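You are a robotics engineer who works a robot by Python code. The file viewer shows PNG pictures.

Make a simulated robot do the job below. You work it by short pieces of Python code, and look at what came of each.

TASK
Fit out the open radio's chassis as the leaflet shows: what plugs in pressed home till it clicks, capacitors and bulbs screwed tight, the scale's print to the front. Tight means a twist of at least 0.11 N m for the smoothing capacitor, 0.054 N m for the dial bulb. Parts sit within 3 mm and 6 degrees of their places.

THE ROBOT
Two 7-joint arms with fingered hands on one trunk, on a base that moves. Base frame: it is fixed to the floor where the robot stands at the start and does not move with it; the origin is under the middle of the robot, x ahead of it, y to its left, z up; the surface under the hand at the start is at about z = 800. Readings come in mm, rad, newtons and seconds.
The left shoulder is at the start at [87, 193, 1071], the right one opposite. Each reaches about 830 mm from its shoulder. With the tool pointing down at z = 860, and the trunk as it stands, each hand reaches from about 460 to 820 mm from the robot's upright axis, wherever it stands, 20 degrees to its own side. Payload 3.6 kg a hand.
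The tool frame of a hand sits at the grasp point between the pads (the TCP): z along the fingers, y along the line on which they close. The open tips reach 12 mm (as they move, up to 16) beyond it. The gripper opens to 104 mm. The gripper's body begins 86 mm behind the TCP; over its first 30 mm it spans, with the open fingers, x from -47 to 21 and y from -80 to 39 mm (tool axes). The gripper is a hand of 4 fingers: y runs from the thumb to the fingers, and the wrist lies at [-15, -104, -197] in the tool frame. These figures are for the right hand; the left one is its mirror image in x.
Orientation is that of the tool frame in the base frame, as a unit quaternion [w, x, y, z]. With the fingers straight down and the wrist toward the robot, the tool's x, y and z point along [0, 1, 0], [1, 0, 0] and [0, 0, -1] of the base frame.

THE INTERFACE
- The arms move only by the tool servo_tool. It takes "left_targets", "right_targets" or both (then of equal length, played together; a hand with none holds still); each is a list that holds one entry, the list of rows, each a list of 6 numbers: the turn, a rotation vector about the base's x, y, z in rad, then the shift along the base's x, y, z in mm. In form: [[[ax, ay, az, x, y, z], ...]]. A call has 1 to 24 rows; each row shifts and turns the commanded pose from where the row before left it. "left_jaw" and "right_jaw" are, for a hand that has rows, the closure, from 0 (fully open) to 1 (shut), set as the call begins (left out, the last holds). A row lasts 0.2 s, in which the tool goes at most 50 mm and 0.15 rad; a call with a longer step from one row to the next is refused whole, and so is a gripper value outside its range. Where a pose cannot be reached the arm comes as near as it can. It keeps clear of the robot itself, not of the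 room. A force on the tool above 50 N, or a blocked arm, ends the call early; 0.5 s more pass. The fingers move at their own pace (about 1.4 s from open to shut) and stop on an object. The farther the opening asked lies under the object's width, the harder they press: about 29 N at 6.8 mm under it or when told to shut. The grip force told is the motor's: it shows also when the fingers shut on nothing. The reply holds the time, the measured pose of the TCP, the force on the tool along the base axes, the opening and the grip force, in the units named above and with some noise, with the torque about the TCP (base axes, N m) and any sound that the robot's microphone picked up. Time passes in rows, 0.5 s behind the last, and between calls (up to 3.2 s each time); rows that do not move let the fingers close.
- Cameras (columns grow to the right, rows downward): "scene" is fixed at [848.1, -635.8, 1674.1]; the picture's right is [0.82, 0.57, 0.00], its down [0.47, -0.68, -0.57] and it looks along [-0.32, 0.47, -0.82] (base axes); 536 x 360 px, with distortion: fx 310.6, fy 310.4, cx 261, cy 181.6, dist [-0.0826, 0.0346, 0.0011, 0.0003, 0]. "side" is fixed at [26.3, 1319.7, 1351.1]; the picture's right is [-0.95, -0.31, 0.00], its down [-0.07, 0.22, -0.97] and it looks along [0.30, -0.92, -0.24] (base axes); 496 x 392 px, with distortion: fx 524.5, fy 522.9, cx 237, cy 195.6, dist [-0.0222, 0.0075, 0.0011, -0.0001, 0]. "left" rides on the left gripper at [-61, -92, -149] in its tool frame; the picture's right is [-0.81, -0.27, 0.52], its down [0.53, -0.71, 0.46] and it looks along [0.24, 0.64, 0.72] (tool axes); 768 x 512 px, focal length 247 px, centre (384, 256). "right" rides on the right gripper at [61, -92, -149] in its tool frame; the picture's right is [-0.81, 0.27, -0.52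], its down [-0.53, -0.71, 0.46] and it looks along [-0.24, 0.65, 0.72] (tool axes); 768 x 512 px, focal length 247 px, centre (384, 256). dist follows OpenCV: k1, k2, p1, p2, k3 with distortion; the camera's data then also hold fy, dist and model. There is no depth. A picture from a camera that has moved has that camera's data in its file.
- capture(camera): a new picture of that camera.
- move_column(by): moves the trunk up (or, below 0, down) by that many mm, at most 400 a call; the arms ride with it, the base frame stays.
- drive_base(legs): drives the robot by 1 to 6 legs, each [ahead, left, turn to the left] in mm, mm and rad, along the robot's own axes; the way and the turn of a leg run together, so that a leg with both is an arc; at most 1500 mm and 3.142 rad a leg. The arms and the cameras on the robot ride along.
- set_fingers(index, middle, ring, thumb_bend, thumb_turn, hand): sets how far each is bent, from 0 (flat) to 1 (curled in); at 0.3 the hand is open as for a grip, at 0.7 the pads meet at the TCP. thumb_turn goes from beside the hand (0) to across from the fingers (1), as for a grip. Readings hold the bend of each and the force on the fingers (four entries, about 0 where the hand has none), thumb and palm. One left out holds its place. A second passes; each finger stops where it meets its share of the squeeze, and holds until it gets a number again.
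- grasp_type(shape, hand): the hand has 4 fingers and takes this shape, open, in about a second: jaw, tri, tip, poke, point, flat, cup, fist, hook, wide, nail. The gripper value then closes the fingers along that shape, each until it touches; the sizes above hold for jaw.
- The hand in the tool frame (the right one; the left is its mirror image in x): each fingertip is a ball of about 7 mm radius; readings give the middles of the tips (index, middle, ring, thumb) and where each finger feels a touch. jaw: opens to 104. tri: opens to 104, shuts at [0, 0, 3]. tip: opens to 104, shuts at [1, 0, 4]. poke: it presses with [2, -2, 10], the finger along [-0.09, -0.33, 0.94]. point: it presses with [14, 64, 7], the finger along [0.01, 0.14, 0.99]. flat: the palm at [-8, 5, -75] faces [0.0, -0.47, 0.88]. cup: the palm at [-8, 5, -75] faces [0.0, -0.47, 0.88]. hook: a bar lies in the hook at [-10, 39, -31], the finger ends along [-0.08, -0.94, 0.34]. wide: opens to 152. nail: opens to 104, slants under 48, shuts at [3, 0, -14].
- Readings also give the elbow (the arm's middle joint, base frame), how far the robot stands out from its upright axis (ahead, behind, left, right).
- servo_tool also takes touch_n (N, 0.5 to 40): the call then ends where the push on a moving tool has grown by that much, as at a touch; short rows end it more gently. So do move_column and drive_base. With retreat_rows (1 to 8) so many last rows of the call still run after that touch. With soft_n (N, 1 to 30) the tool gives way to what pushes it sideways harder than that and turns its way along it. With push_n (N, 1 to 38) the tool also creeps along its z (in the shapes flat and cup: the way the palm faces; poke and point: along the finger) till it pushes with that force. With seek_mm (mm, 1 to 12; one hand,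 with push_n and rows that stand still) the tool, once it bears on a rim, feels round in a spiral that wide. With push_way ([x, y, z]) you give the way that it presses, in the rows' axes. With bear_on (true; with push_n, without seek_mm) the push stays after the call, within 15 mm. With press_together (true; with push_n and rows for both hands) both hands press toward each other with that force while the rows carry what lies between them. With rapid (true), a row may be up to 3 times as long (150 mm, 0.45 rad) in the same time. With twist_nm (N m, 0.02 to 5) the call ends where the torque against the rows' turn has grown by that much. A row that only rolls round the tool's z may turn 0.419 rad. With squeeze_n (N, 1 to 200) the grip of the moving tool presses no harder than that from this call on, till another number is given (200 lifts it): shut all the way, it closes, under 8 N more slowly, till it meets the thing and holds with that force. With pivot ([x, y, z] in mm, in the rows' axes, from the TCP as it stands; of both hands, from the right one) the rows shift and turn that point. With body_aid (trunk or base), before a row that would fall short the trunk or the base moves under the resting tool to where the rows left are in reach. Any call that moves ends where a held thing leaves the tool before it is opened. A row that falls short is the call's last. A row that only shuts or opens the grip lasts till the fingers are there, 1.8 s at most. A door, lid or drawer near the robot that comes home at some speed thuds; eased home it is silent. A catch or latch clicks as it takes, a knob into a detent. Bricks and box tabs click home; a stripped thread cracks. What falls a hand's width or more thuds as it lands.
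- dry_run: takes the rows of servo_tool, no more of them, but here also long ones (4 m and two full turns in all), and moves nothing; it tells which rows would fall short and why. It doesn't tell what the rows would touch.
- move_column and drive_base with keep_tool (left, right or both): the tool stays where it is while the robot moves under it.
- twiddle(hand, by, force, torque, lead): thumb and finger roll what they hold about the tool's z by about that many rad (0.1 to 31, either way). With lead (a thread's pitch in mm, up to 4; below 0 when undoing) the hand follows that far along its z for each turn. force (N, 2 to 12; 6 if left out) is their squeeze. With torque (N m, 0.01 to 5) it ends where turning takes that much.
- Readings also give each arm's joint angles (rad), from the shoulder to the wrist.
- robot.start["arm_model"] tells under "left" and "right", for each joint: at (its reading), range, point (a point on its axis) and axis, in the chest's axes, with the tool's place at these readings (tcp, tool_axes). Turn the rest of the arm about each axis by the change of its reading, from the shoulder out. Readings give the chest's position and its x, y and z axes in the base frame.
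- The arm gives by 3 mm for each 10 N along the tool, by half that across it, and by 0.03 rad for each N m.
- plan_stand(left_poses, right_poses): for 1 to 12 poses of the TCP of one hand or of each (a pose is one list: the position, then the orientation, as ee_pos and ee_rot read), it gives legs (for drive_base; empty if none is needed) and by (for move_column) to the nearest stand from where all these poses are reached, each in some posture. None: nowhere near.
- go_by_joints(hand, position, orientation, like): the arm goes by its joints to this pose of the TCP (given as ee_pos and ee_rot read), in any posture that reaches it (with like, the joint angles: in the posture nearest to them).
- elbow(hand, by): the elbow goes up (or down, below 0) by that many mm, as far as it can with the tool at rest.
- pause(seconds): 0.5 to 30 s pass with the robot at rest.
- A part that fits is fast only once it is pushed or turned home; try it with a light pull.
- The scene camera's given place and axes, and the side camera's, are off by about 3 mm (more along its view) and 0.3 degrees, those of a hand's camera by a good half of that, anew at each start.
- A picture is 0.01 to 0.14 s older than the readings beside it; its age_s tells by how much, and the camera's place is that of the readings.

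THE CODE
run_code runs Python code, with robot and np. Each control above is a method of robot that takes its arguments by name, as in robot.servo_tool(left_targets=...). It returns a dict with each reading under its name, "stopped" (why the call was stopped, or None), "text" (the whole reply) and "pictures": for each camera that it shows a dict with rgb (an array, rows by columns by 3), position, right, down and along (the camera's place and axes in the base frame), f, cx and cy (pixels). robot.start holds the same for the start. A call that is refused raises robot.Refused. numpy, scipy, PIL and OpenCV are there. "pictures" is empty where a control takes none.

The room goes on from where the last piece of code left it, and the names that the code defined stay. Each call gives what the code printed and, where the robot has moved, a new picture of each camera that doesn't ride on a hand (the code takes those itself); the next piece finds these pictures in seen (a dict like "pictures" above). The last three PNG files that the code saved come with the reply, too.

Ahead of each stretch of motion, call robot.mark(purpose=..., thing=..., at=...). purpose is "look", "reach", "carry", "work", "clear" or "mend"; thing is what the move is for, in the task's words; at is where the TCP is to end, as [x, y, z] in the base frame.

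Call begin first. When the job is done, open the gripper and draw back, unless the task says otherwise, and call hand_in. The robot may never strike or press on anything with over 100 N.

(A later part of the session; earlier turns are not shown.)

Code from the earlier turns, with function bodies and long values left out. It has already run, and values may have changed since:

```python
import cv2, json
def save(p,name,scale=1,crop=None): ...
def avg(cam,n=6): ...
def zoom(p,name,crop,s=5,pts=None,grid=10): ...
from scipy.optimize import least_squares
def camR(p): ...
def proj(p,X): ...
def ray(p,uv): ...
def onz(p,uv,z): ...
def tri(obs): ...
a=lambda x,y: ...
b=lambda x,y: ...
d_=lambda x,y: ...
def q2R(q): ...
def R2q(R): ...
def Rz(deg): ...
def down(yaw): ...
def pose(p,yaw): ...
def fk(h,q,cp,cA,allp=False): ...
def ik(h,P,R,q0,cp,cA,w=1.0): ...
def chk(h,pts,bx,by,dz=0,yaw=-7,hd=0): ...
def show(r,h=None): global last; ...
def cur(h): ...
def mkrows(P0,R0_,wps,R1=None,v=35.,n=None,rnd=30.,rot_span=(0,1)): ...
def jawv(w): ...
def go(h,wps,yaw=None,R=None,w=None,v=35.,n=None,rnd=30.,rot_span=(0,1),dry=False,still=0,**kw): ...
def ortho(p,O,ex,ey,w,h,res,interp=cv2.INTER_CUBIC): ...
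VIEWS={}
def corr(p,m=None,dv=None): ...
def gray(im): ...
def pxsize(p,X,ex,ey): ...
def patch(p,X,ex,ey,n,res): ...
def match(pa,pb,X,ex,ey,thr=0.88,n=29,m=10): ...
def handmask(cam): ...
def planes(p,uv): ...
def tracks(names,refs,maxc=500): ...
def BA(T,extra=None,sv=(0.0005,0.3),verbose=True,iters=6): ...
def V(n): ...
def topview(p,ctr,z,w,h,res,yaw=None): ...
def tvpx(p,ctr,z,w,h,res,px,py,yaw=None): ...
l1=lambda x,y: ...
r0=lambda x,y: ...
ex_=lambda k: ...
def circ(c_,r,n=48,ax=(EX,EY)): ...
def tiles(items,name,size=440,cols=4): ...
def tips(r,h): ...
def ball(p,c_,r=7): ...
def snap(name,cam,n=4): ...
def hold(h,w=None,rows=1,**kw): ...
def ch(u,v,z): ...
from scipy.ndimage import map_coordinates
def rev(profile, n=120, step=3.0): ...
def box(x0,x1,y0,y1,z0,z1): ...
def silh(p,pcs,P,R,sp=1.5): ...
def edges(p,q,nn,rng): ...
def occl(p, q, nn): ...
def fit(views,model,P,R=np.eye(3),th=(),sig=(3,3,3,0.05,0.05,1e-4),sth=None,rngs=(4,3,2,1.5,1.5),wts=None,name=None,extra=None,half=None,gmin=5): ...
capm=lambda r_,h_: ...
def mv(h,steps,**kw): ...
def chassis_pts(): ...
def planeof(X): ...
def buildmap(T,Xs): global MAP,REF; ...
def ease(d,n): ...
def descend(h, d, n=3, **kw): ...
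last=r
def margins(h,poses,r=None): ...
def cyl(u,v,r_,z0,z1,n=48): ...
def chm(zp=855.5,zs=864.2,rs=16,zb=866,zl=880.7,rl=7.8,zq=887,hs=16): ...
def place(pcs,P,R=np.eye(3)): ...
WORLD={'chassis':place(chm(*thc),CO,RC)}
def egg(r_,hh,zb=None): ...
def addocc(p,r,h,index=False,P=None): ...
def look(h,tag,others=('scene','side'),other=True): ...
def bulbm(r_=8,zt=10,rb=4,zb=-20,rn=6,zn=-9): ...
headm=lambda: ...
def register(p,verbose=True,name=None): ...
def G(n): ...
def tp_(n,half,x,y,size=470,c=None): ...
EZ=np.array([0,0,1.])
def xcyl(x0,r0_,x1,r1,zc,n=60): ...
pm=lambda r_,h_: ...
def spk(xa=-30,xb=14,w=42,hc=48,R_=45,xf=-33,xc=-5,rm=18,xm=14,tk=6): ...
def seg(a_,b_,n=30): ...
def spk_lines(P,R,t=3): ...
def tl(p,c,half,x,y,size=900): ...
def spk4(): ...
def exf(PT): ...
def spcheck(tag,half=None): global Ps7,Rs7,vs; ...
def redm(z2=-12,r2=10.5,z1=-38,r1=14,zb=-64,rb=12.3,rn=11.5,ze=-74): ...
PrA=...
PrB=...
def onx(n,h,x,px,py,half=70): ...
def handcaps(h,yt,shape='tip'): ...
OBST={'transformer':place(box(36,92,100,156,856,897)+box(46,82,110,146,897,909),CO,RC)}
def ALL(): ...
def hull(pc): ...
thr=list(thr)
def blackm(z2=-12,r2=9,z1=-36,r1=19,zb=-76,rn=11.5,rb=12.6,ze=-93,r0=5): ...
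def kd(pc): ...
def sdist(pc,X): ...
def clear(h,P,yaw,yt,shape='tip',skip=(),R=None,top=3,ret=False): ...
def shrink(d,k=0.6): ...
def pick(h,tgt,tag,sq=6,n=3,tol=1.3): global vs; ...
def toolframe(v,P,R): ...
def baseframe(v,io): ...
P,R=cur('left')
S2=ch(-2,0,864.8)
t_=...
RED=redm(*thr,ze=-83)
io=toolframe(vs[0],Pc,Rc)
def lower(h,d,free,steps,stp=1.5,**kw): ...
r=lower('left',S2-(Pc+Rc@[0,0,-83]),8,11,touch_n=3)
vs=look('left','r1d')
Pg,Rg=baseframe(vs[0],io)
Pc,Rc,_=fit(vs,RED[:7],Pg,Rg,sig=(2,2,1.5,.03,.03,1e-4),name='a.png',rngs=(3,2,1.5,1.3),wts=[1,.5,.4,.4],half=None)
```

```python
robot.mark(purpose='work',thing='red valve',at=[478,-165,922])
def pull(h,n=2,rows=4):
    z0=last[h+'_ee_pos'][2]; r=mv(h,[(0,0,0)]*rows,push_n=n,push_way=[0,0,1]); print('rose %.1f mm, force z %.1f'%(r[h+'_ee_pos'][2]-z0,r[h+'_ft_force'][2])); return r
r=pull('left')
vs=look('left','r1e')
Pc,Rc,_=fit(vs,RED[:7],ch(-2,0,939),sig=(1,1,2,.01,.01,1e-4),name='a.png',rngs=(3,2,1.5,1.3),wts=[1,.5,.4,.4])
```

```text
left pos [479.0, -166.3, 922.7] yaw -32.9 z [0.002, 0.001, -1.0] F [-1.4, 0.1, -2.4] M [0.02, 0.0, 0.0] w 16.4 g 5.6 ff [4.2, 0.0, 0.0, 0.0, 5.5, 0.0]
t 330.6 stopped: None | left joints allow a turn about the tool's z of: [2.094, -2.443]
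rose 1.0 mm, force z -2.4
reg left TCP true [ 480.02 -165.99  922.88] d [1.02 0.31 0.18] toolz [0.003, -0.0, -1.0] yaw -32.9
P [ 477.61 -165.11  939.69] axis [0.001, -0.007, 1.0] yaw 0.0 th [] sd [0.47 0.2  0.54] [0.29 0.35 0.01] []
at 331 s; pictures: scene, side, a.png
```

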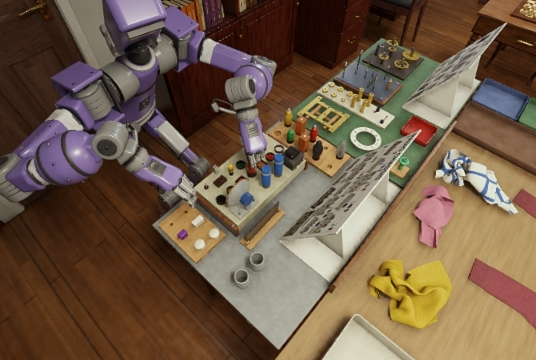

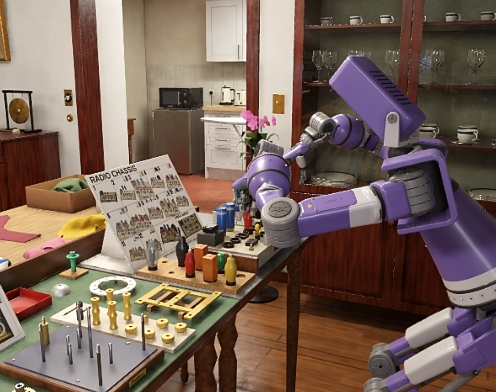

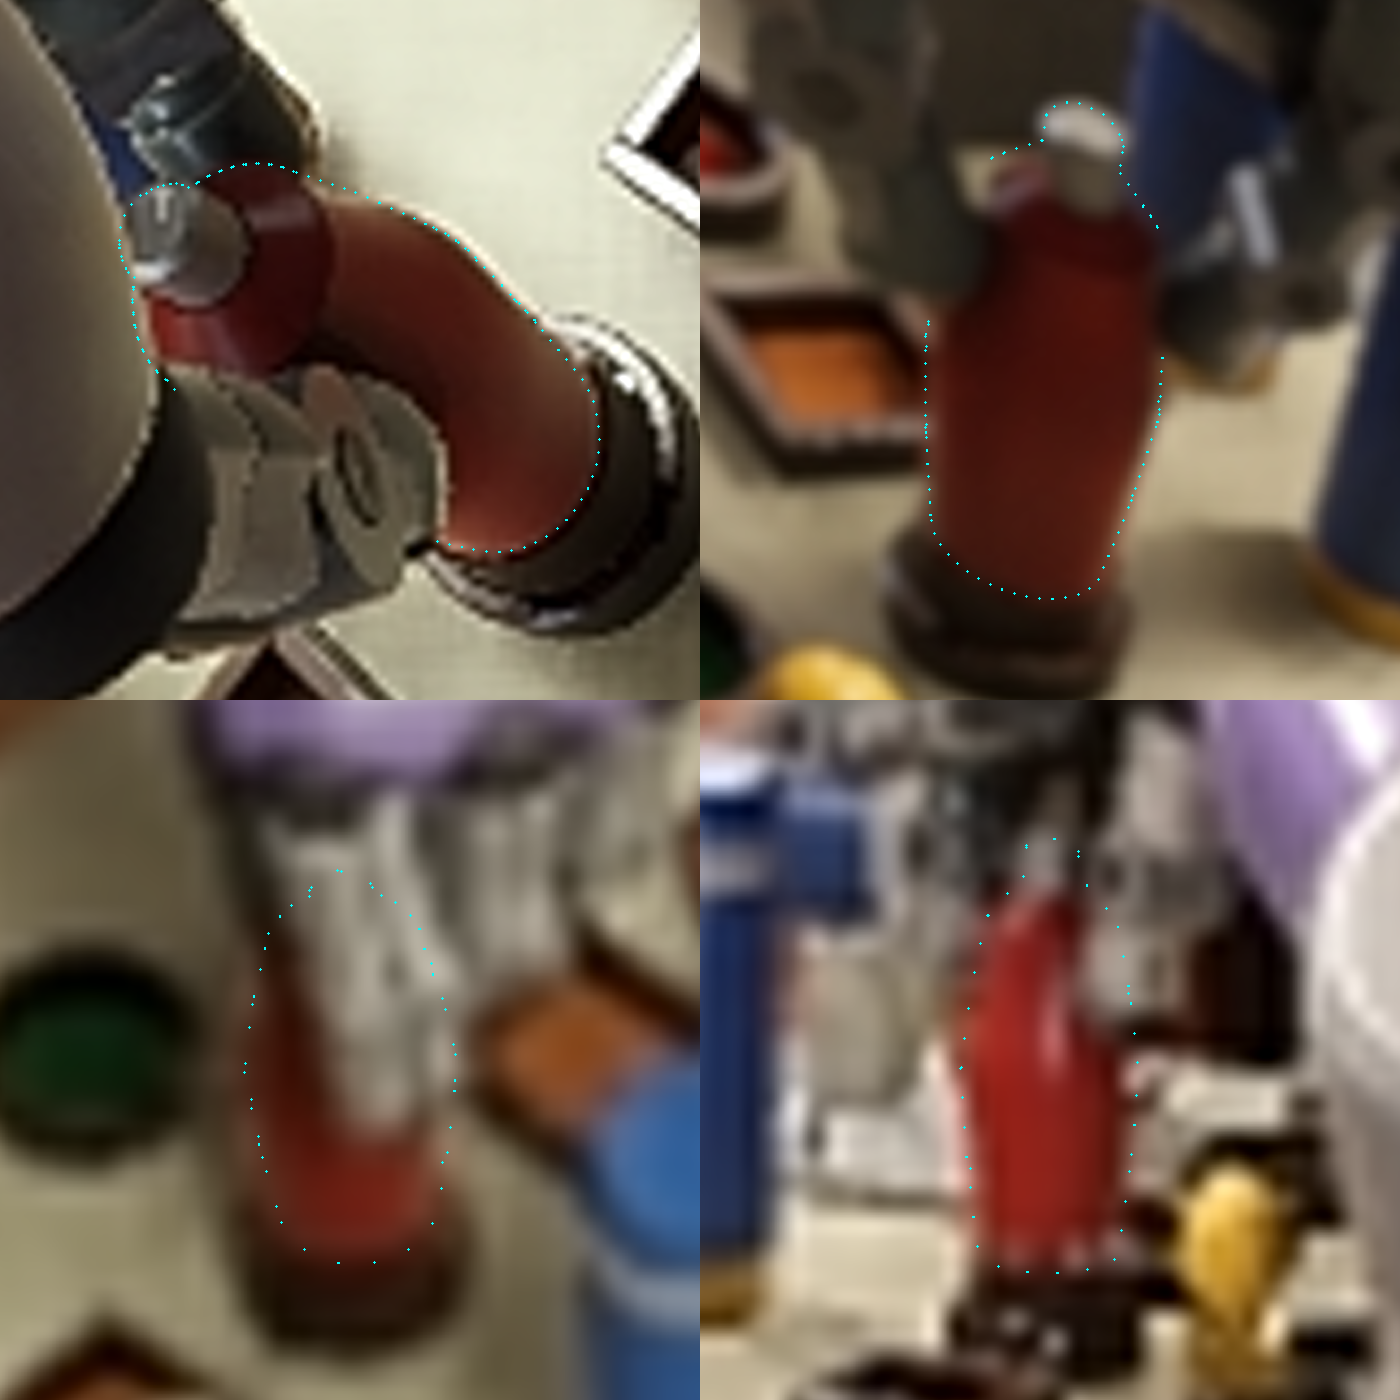

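```python
WORLD['red2']=place(redm(*thr,ze=-75),ch(-2,0,939.3))
robot.mark(purpose='clear',thing='red valve',at=[479,-166,965])
r=hold('left',w=35)
robot.mark(purpose='reach',thing='red valve',at=[552,115.5,870])
P,R=cur('left')
r=go('left',[(P[0],P[1],975),(545,95,965),(552.4,115.7,925),(552.4,115.7,893)],yaw=26,v=34,rnd=25,rot_span=(0.15,0.85))
vs=look('left','r2a',others=(),other=False)
Pc,Rc,_=fit(vs,redm(*thr,ze=-75),PrB,sig=(2,2,0.3,1e-3,1e-3,1e-4),name='a.png',rngs=(3,2,1.5,1.3))
```

```text
left pos [479.7, -166.6, 924.6] yaw -32.9 z [0.002, 0.001, -1.0] F [0.6, 0.4, -0.3] M [0.02, -0.03, 0.0] w 36.1 g 0.0 ff [0.0, 0.0, 0.0, 0.0, 0.0, 0.0]
t 332.1 stopped: None | left joints allow a turn about the tool's z of: [2.094, -2.443]
left pos [551.4, 116.8, 892.2] yaw 26.1 z [-0.001, -0.006, -1.0] F [-0.3, 1.1, 0.4] M [-0.01, -0.02, 0.01] w 35.6 g 0.0 ff [0.1, 0.0, 0.0, 0.0, 0.1, 0.1]
t 335.8 stopped: None | left joints allow a turn about the tool's z of: [2.094, -1.745]
reg left TCP true [551.74 118.03 892.68] d [0.34 1.23 0.48] toolz [0.002, -0.008, -1.0] yaw 26.0
P [552.42 116.49 888.34] axis [0.0, 0.0, 1.0] yaw -0.0 th [] sd [0.19 0.25 0.29] [0.06 0.06 0.01] []
at 336 s; pictures: scene, side, a.png
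```

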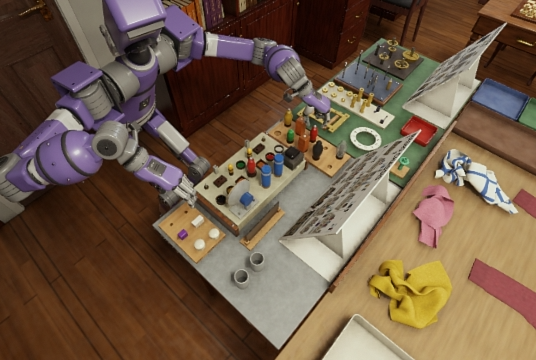

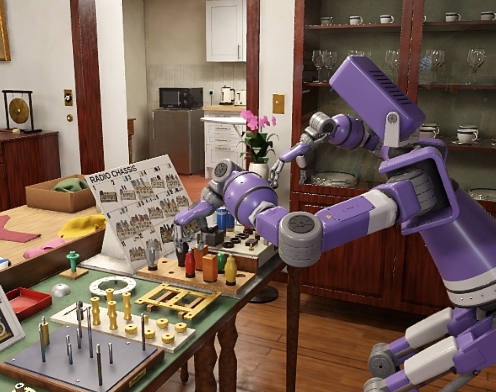

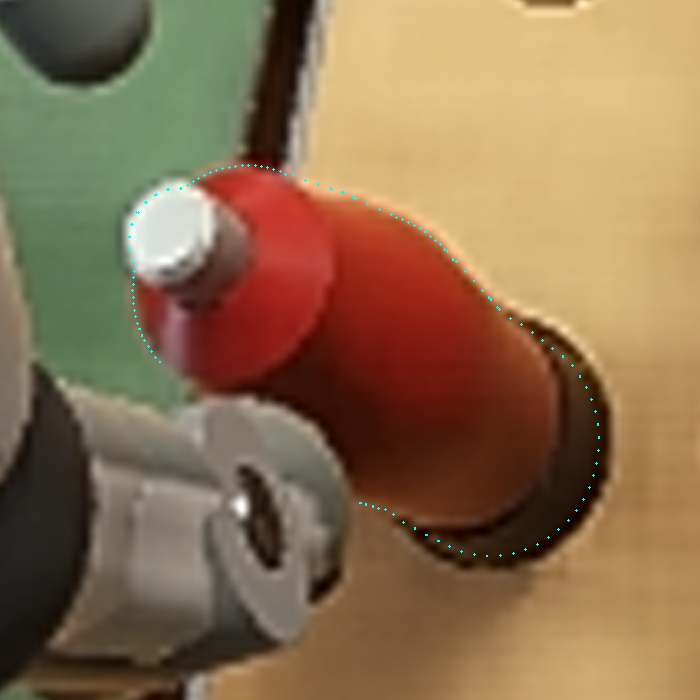

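```python
r=pick('left',(553.2,116.7,870.5),'r2b')
Pc,Rc,_=fit(vs,redm(*thr,ze=-75),(552.4,116.3,888.2),sig=(2,2,0.3,.03,.03,1e-4),rngs=(3,2,1.5,1.3))
io=toolframe(vs[0],Pc,Rc); print(io[0])
assert last['left_width']>12 and last['left_grasp_force']>4
del OBST['redB']
S1=ch(-2,92,864.8)
robot.mark(purpose='carry',thing='red valve',at=[S1[0],S1[1],922])
P,R=cur('left'); tg=S1-down(-10)@(io[0]+io[1]@[0,0,-83])*[1,1,0]
r=go('left',[(P[0],P[1],980),(tg[0]+5,tg[1]+15,988),(tg[0],tg[1],965),(tg[0],tg[1],941)],yaw=-10,v=32,rnd=40,rot_span=(0.15,0.85)); print(r['left_fingertips'])
vs=look('left','r2c')
Pg,Rg=baseframe(vs[0],io); print('pred',Pg,Rg[:,2])
Pc,Rc,_=fit(vs,RED,Pg,Rg,sig=(2,2,0.5,.04,.04,1e-4),name='a.png',rngs=(3,2,1.5,1.3),wts=[1,.5,.4,.4])
print('foot',Pc+Rc@[0,0,-83],'socket',S1)
```

```text
left pos [553.1, 116.3, 870.3] yaw 26.1 z [-0.001, -0.006, -1.0] F [0.1, 0.3, 0.2] M [0.02, -0.03, 0.0] w 35.6 g 0.1 ff [0.1, 0.0, 0.0, 0.0, 0.0, 0.0]
t 336.7 stopped: None | left joints allow a turn about the tool's z of: [2.094, -1.745]
reg left TCP true [554.01 116.64 870.16] d [ 0.91  0.34 -0.14] toolz [-0.002, -0.007, -1.0] yaw 26.0
left over [-0.81  0.06  0.34]
left pos [553.1, 116.0, 870.7] yaw 26.1 z [-0.001, -0.006, -1.0] F [0.1, 0.1, 0.8] M [0.04, 0.02, 0.03] w 20.3 g 5.0 ff [3.7, 0.1, 0.1, 0.1, 3.6, 0.0]
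t 338.2 stopped: None | left joints allow a turn about the tool's z of: [2.094, -1.745]
[[-0.4, 17.4, 3.5], [8.2, -3.3, -51.6], [24.5, -7.2, -60.1], [-0.1, -17.3, 3.2]]
reg left TCP true [554.04 116.31 870.51] d [ 0.94  0.31 -0.19] toolz [0.0, -0.008, -1.0] yaw 26.0
P [554.01 118.77 888.3 ] axis [0.037, 0.045, 0.998] yaw -0.0 th [] sd [0.28 0.68 0.3 ] [0.68 0.31 0.01] []
[  2.1    0.99 -17.81]
left pos [492.0, -75.8, 941.0] yaw -10.0 z [0.002, 0.004, -1.0] F [0.7, 0.2, -0.7] M [0.0, -0.04, 0.01] w 18.9 g 5.6 ff [5.0, 0.1, 0.0, 0.0, 5.0, 0.0]
t 341.4 stopped: None | left joints allow a turn about the tool's z of: [2.443, -2.443]
[[-0.2, 15.5, 4.2], [7.2, -2.5, -58.1], [24.5, -5.0, -64.2], [-0.1, -17.3, 3.2]]
reg left TCP true [491.85 -75.47 939.71] d [-0.15  0.33 -1.29] toolz [0.003, 0.004, -1.0] yaw -10.1
pred [493.14 -73.65 957.54] [0.05 0.   1.  ]
P [493.16 -73.58 957.35] axis [0.033, 0.002, 0.999] yaw -36.0 th [] sd [0.52 0.4  0.42] [0.43 0.42 0.01] []
foot [490.39 -73.7  874.39] socket [488.89 -73.45 864.8 ]
at 341 s; pictures: scene, side, a.png
```

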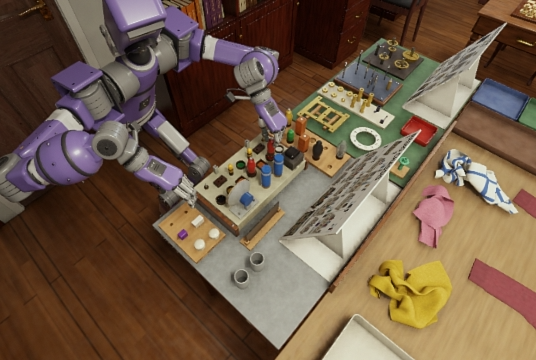

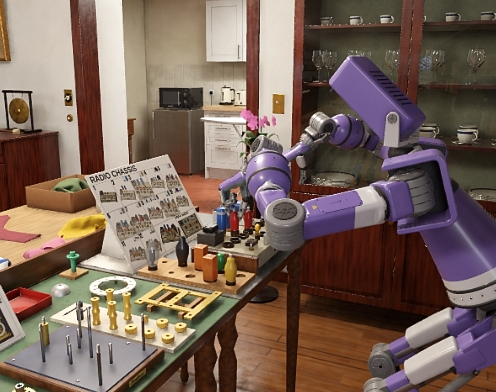

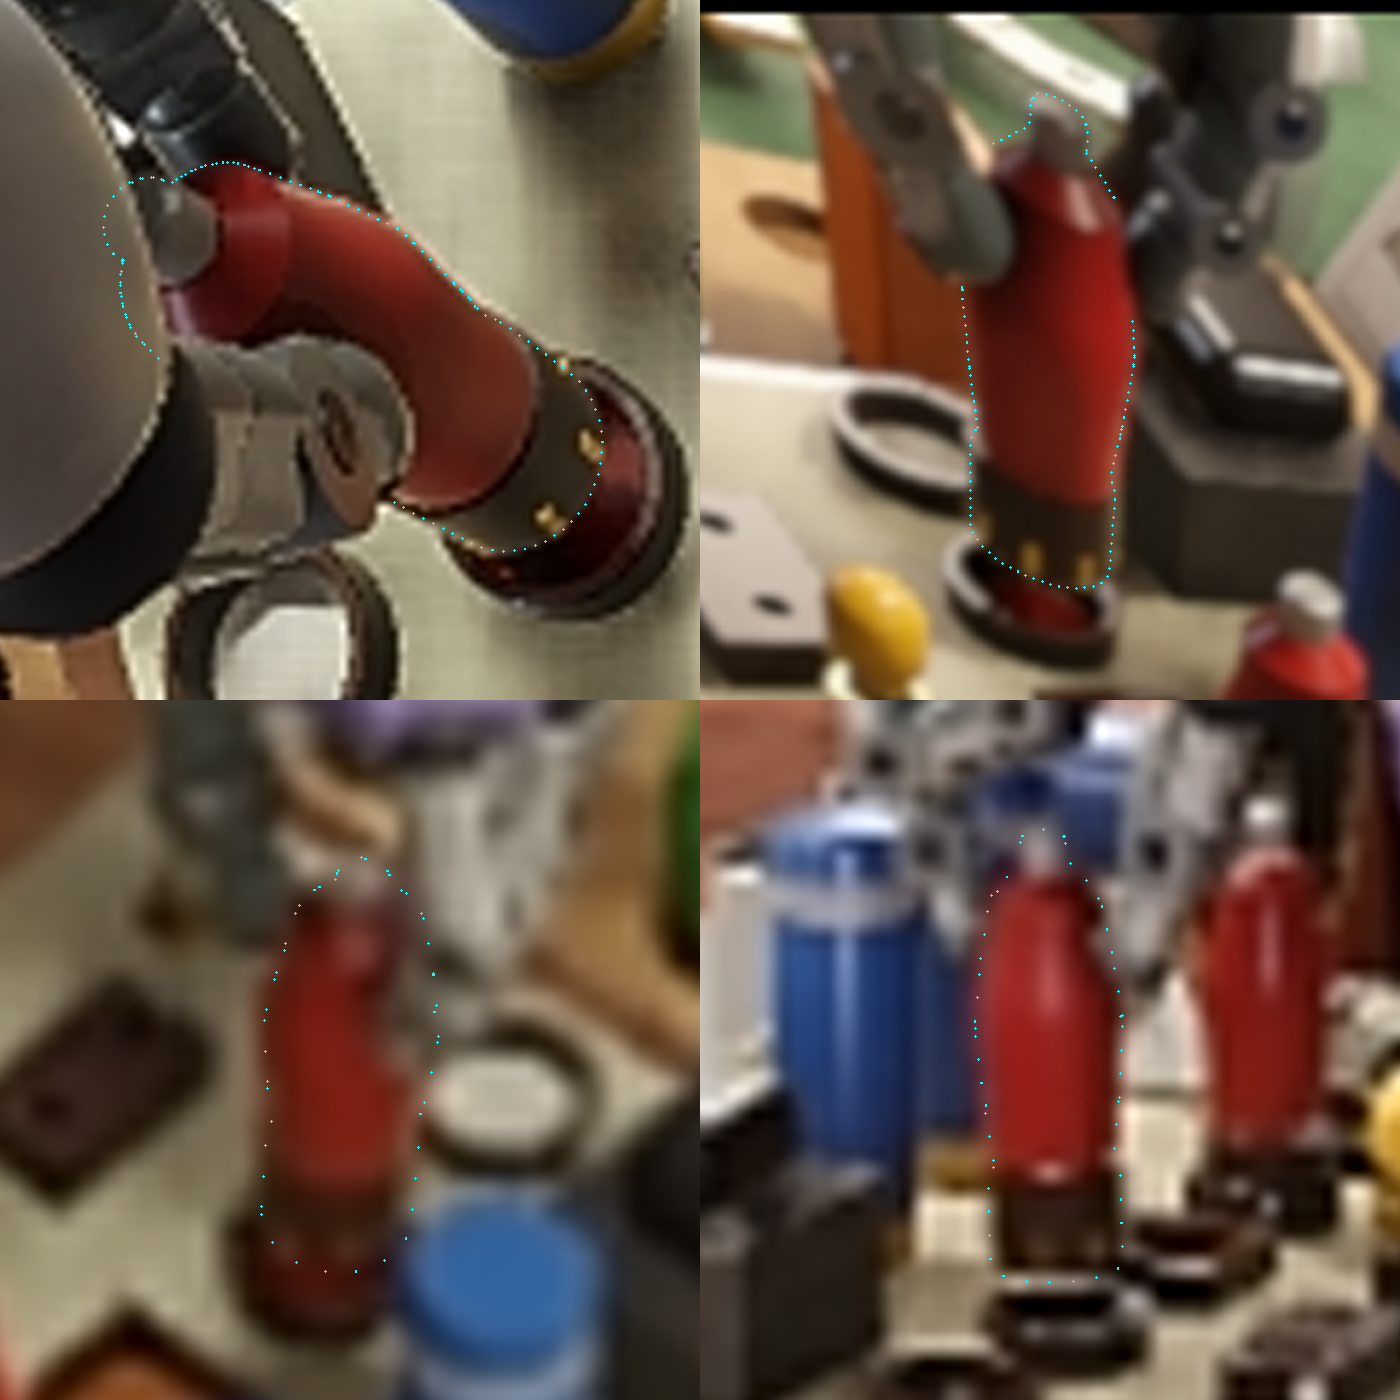

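```python
def insert(h,v,foot,axis,goal,free,steps,stp=1.5,dyaw=0.,k=0.4,**kw):
    d=shrink(np.r_[(goal-foot)[:2],0],k); rv=np.cross(axis,EZ); 
    if np.linalg.norm(rv)<0.012: rv=np.zeros(3)
    rv=rv+[0,0,dyaw]
    rows=[np.r_[rv*0.6,d[0]*0.6,d[1]*0.6,-free*0.25],np.r_[rv*0.4,d[0]*0.4,d[1]*0.4,-free*0.4],(0,0,-free*0.35)]+[(0,0,-stp)]*steps
    return mv(h,rows,pivot=[float(x) for x in foot-v['tcp']],**kw)
io=toolframe(vs[0],Pc,Rc)
r=insert('left',vs[0],Pc+Rc@[0,0,-83],Rc[:,2],S1,7,11,touch_n=3.5); print(r['left_fingertips'])
vs=look('left','r2d')
Pg,Rg=baseframe(vs[0],io); print('pred',Pg,Rg[:,2],'foot',Pg+Rg@[0,0,-83])
Pc,Rc,_=fit(vs,RED[:7],Pg,Rg,sig=(2,2,1.5,.03,.03,1e-4),name='a.png',rngs=(3,2,1.5,1.3),wts=[1,.5,.4,.4],half=None)
```

```text
left pos [487.0, -78.1, 922.2] yaw -10.2 z [0.036, 0.007, -0.999] F [0.0, -0.8, 0.0] M [-0.02, 0.06, -0.03] w 20.9 g 5.9 ff [4.9, 0.1, 0.0, 0.0, 5.2, 0.1]
t 344.7 stopped: stopped in row 14 (left hand): the force on the tool changed by as much as was asked; the commanded pose now lies on the row's line, as far along as the tool got | left joints allow a turn about the tool's z of: [3.316, -2.443] / heard: snap / stopped in row 14 (left hand): the force on the tool changed by as much as was asked; the commanded pose now lies on the row's line, as far along as the tool got
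[[-0.2, 15.5, 4.2], [8.0, -1.5, -58.1], [24.5, -5.0, -64.2], [-0.1, -17.3, 3.2]]
reg left TCP true [488.85 -75.69 920.92] d [ 1.85  2.41 -1.28] toolz [0.039, 0.006, -0.999] yaw -10.1
pred [489.52 -73.84 938.6 ] [-0. -0.  1.] foot [489.73 -73.79 855.6 ]
P [489.51 -73.11 938.16] axis [0.002, 0.001, 1.0] yaw -36.0 th [] sd [0.63 0.44 0.58] [0.56 0.55 0.01] []
at 345 s; pictures: scene, side, a.png
```

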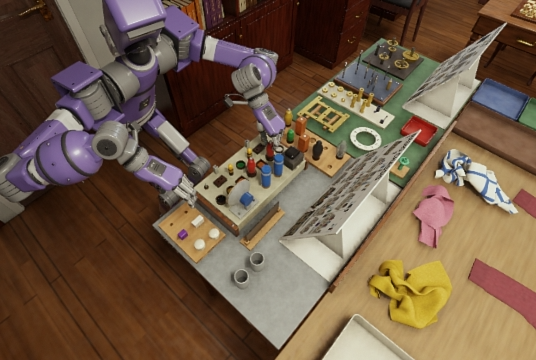

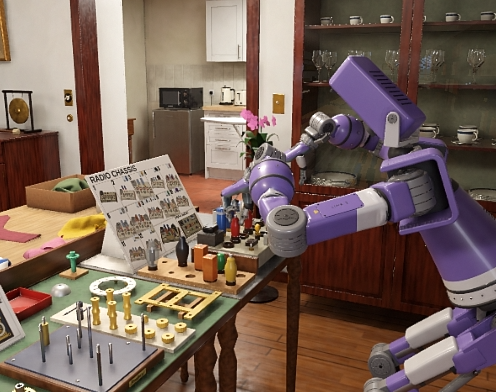

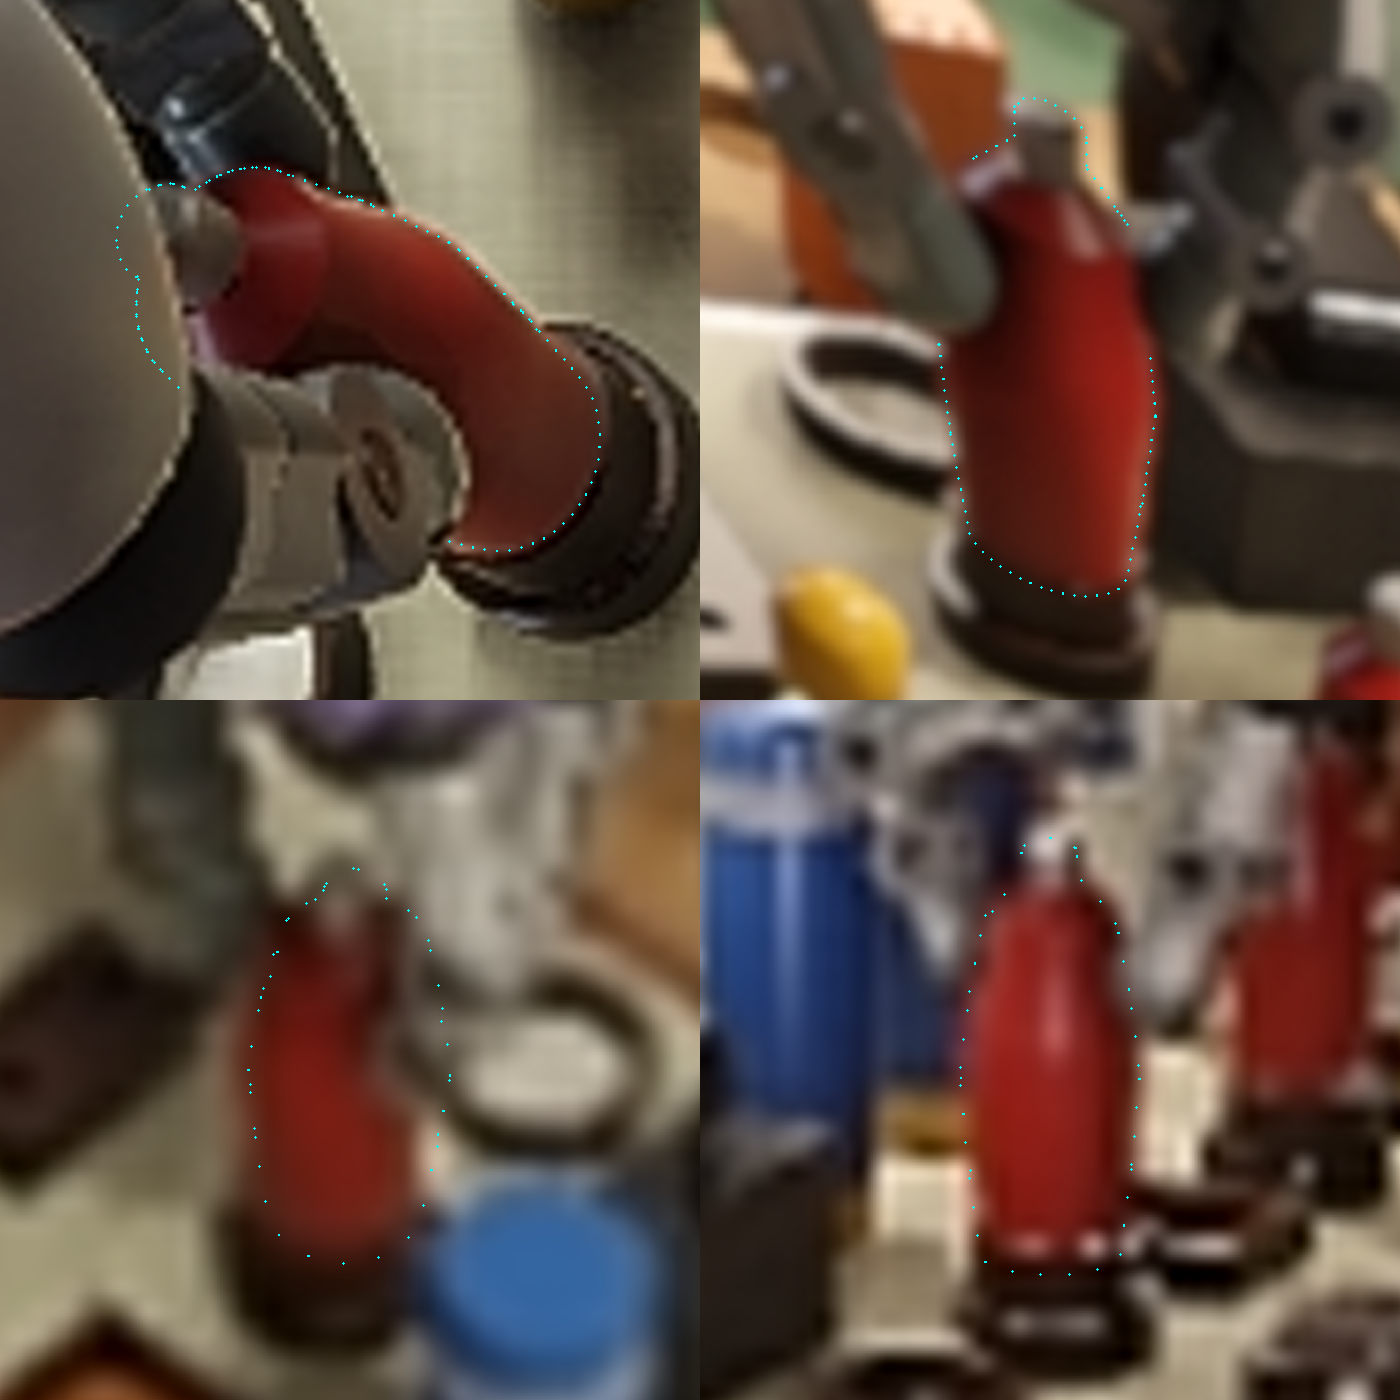

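```python
show(last,'left')
print(WORLD.keys(), OBST.keys())
```

```text
left pos [487.0, -78.1, 922.2] yaw -10.2 z [0.036, 0.007, -0.999] F [0.0, -0.8, 0.0] M [-0.02, 0.06, -0.03] w 20.9 g 5.9 ff [4.9, 0.1, 0.0, 0.0, 5.2, 0.1]
t 344.7 stopped: stopped in row 14 (left hand): the force on the tool changed by as much as was asked; the commanded pose now lies on the row's line, as far along as the tool got | left joints allow a turn about the tool's z of: [3.316, -2.443] / heard: snap / stopped in row 14 (left hand): the force on the tool changed by as much as was asked; the commanded pose now lies on the row's line, as far along as the tool got
dict_keys(['chassis', 'cap1', 'cap2', 'bulb1', 'bulb2', 'spk', 'red2']) dict_keys(['transformer', 'yel', 'grn', 'or1', 'or2', 'blk', 'clr'])
at 345 s; pictures: none, as the robot has not moved
```

```python
robot.mark(purpose='work',thing='red valve',at=[487,-78,922])
r=pull('left')
WORLD['red1']=place(redm(*thr,ze=-75),ch(-2,92,939))
print(list(VIEWS.keys()))
import os
print([f for f in os.listdir('.') if f.endswith('.png')])
print(os.getcwd())
```

```text
left pos [488.8, -76.4, 921.6] yaw -10.2 z [0.036, 0.007, -0.999] F [-0.7, 0.2, -2.4] M [0.02, -0.02, 0.01] w 20.9 g 6.2 ff [4.2, 0.0, 0.0, 0.1, 4.1, 0.0]
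t 345.7 stopped: None | left joints allow a turn about the tool's z of: [3.142, -2.618]
rose -0.6 mm, force z -2.4
['L0', 'L1', 'L2', 'R0', 'R1', 'S0', 'D0', 'D2', 'S2', 'R2', 'L3', 'L4', 'L5', 'L6', 'R6', 'S6', 'D6', 'c1ah', 'c1ao', 'c1ascene', 'c1aside', 'c1bh', 'c1bo', 'c1bscene', 'c1bside', 'c1ch', 'c1co', 'c1cscene', 'c1cside', 'c2ah', 'c2bh', 'c2bo', 'c2bscene', 'c2bside', 'c2ch', 'c2co', 'c2cscene', 'c2cside', 'c2dh', 'c2do', 'c2dscene', 'c2dside', 'b1ah', 'b1ao', 'b1ascene', 'b1aside', 'b1bh', 'b1bo', 'b1ch', 'b1co', 'b1dh', 'b1do', 'b1dscene', 'b1dside', 'b1eh', 'b1eo', 'b1fh', 'b1fo', 'b1gh', 'b1go', 'b2ah', 'b2bh', 'b2ch', 'b2dh', 'b2do', 'b2dside', 'b2eh', 'b2eo', 'b2fh', 'b2fo', 'b2gh', 'b2go', 'spah', 'spao', 'spascene', 'spbh', 'spS2', 'spL2', 'spD', 'spch', 'spcscene', 'spdh', 'spdscene', 'speh', 'speo', 'spescene', 'speside', 'spfh', 'spfo', 'spfscene', 'spgh', 'spgo', 'spgscene', 'sphh', 'spho', 'sphscene', 'spih', 'spio', 'spiscene', 'spjh', 'spjo', 'spjscene', 'v0h', 'v0o', 'v0scene', 'v0side', 'r1ah', 'r1b1h', 'r1b2h', 'r1ch', 'r1co', 'r1cscene', 'r1cside', 'r1dh', 'r1do', 'r1dscene', 'r1dside', 'r1eh', 'r1eo', 'r1escene', 'r1eside', 'r2ah', 'r2b1h', 'r2b2h', 'r2ch', 'r2co', 'r2cscene', 'r2cside', 'r2dh', 'r2do', 'r2dscene', 'r2dside']
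['leaf.png', 'a.png', 'R0.png', 'c.png', 'S0.png', 'L0.png', 'side.png', 'b.png']
/workdir/runs/start0
at 346 s; pictures: scene, side
```

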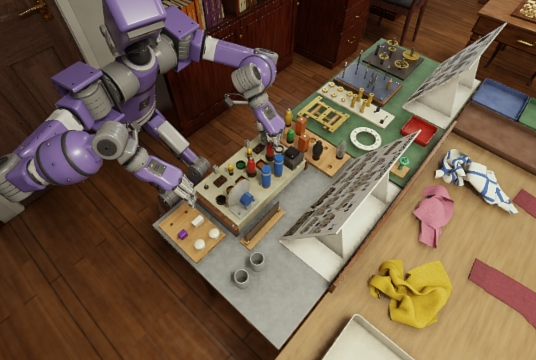

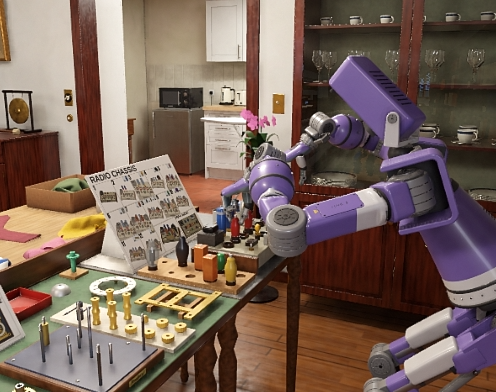

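View /workdir/runs/start0/leaf.png

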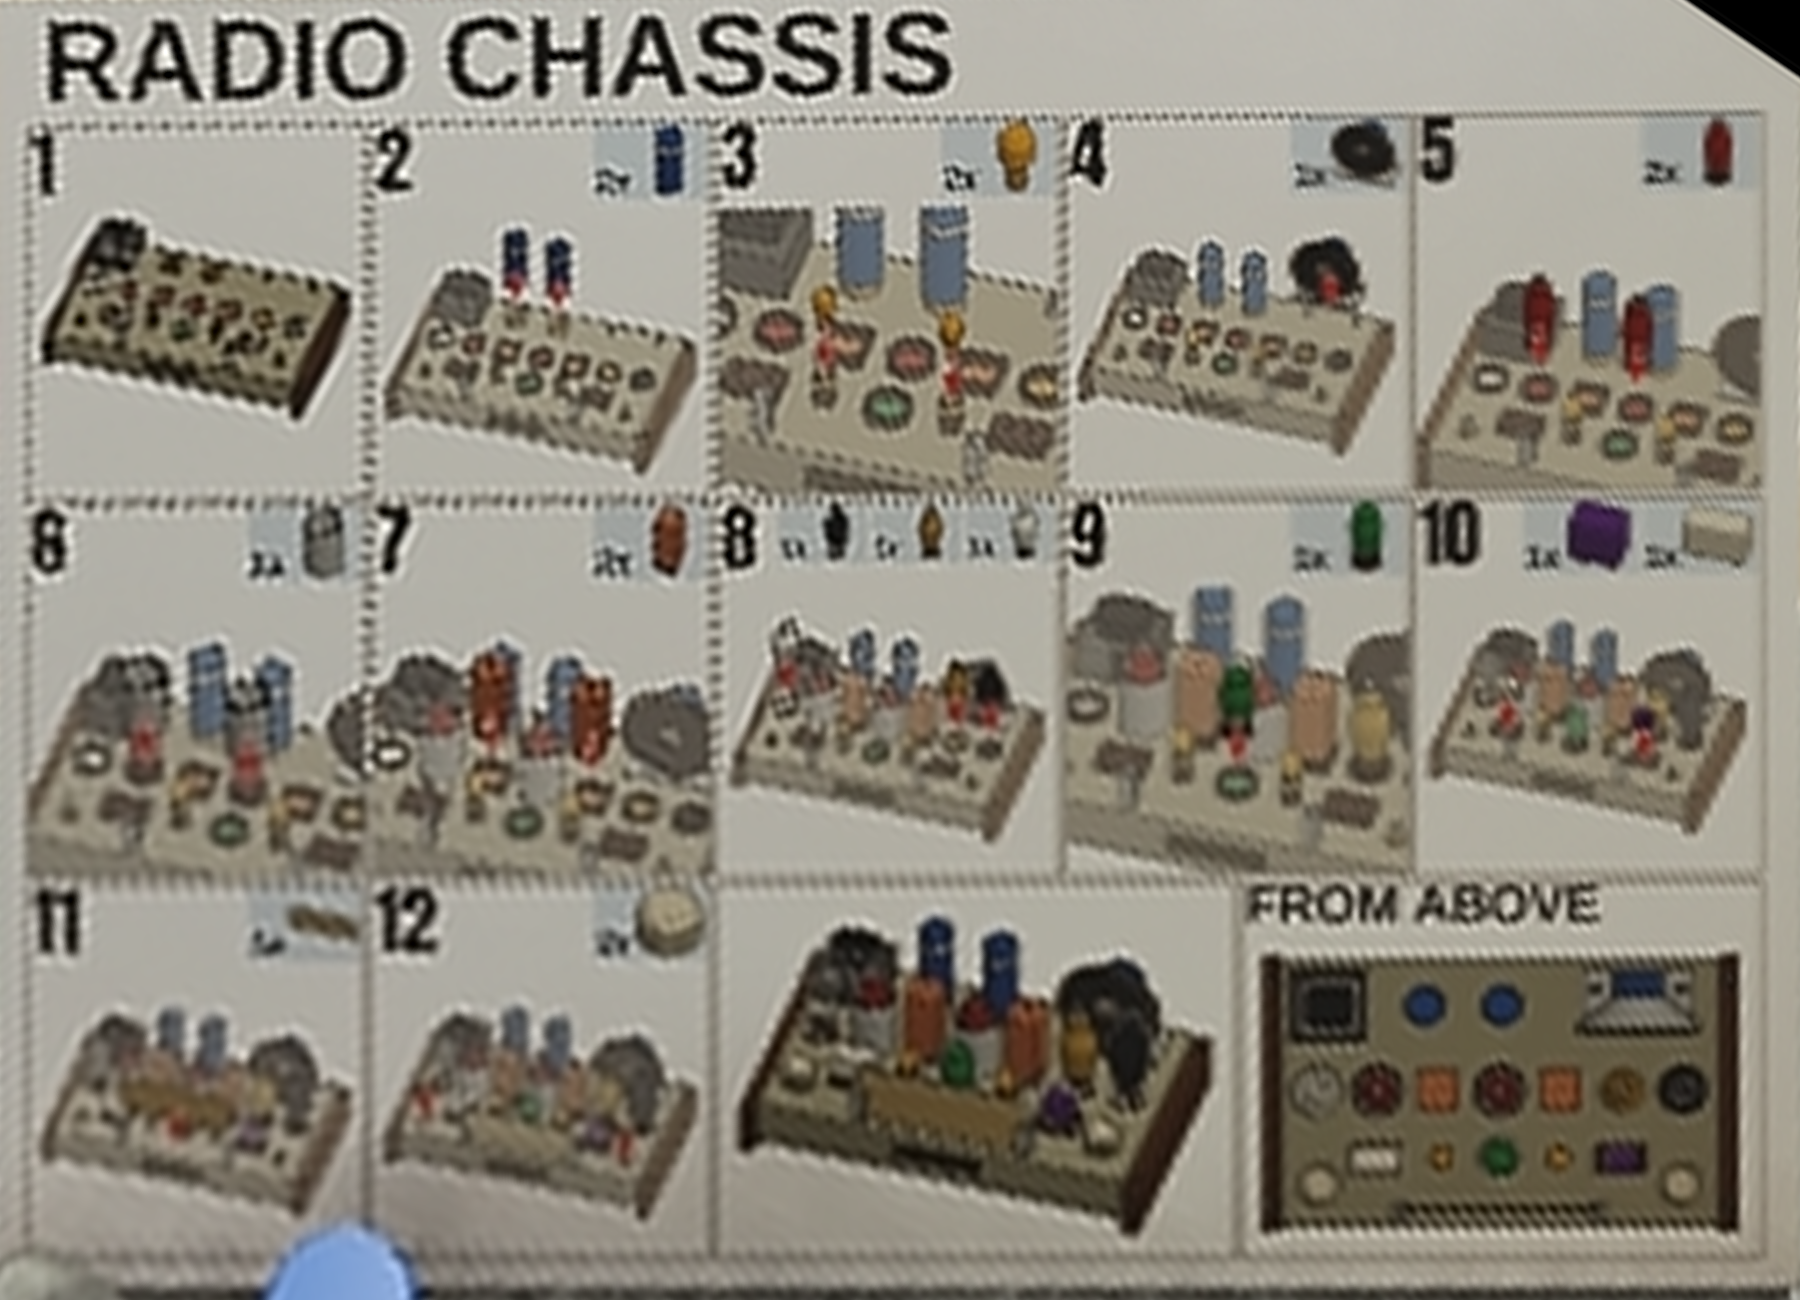

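```python
pr=register(snap('k0r','right')); ps=snap('k0s','scene',4)
it=[]
for p in [pr,G('R0'),G('R1'),G('spah'),ps,G('spL2')]:
    c=np.array([657,-420,830.]); d=np.linalg.norm(p['position']-c)
    it.append((p,c,75*p['f']/d,None))
tiles(it,'a.png',600,3)
```

```text
reg right TCP true [ 398.7  -401.01  974.23] d [-1.4   0.39 -1.17] toolz [0.008, -0.002, -1.0] yaw 19.7
at 346 s; pictures: a.png
```

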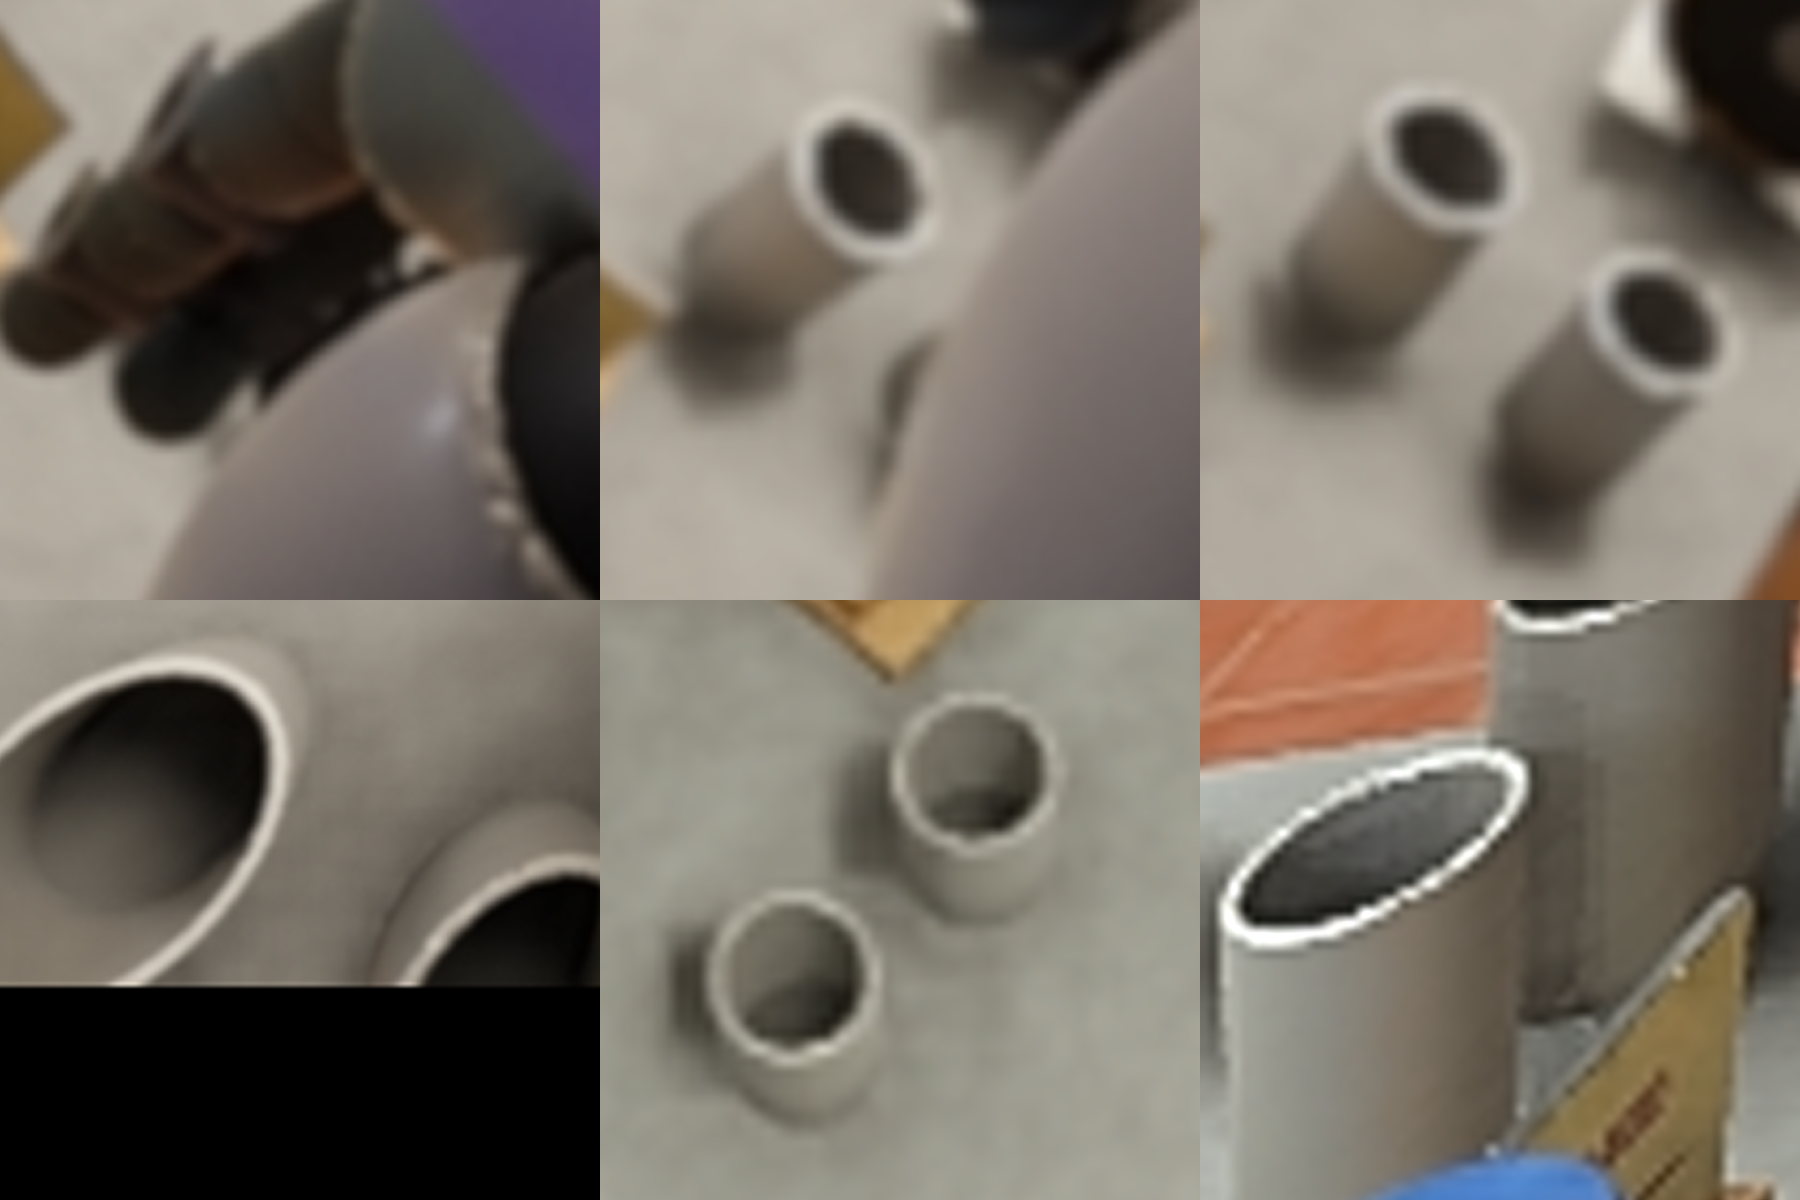

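```python
def ridgefit(views,P,r0,wts=None,rngs=(5,4,3,2,2),name=None,sr=3,sz=5,R=np.eye(3),sxy=5,gmin=4,sign=1):
    x=np.r_[P,r0].astype(float); x0=x.copy(); N=72
    def pts(x): return x[:3]+circ((0,0,0),x[3],N)@R.T
    for rng in rngs:
        data=[]
        for vi,p in enumerate(views):
            q=proj(p,pts(x)); t=np.roll(q,-1,0)-np.roll(q,1,0); t/=np.linalg.norm(t,axis=1)[:,None]; nn=np.stack([t[:,1],-t[:,0]],1)
            sc=p['f']/np.linalg.norm(p['position']-x[:3]); rr=max(1.5,rng*min(1.5,sc))
            if 'L' not in p: p['L']=cv2.GaussianBlur(p['rgb'].astype(np.float32).mean(2),(0,0),0.6)
            s=np.arange(-rr,rr+.01,0.1); Q=q[:,None]+s[None,:,None]*nn[:,None]-0.5
            sm=lambda o: map_coordinates(p['L'],[Q[...,1]+o*nn[:,1:2],Q[...,0]+o*nn[:,0:1]],order=3,mode='nearest')
            o=max(1.5,2.2*sc); g=sign*(sm(0)-0.5*(sm(o)+sm(-o))); i=g.argmax(1); gm=g[np.arange(N),i]
            keep=(i>0)&(i<len(s)-1)&(gm>gmin)&occl(p,q,nn)
            data.append((p,keep,q+s[i][:,None]*nn,nn,(wts[vi] if wts else 1)*np.sqrt(np.clip(gm/30,0,1))))
        def f(x):
            o=[]
            for p,keep,tq,nn,w in data:
                e=((proj(p,pts(x))-tq)*nn).sum(1); s=0.25*rng
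                o.append((w*np.sign(e)*s*np.sqrt(np.log1p((e/s)**2)))[keep])
            return np.concatenate(o+[(x-x0)/[sxy,sxy,sz,sr]])
        r=least_squares(f,x); x=r.x
    print('rim',x,'sd',np.sqrt(np.diag(np.linalg.inv(r.jac.T@r.jac))))
    if name: tiles([(p,x[:3],1.8*x[3]*p['f']/np.linalg.norm(p['position']-x[:3])+4,pts(x)) for p in views],name,450 if len(views)>3 else 600,4)
    return x
VV=[G('spah'),ps,G('spL2'),G('R1')]
k1=ridgefit(VV,(660,-389,858),19,name='a.png')
k2=ridgefit(VV,(654,-454,858),19,name='b.png')
```

```text
rim [ 661.41 -391.56  857.32   18.08] sd [0.1  0.1  0.2  0.07]
rim [ 655.33 -455.41  857.58   18.59] sd [0.28 0.21 0.34 0.24]
at 346 s; pictures: a.png, b.png
```

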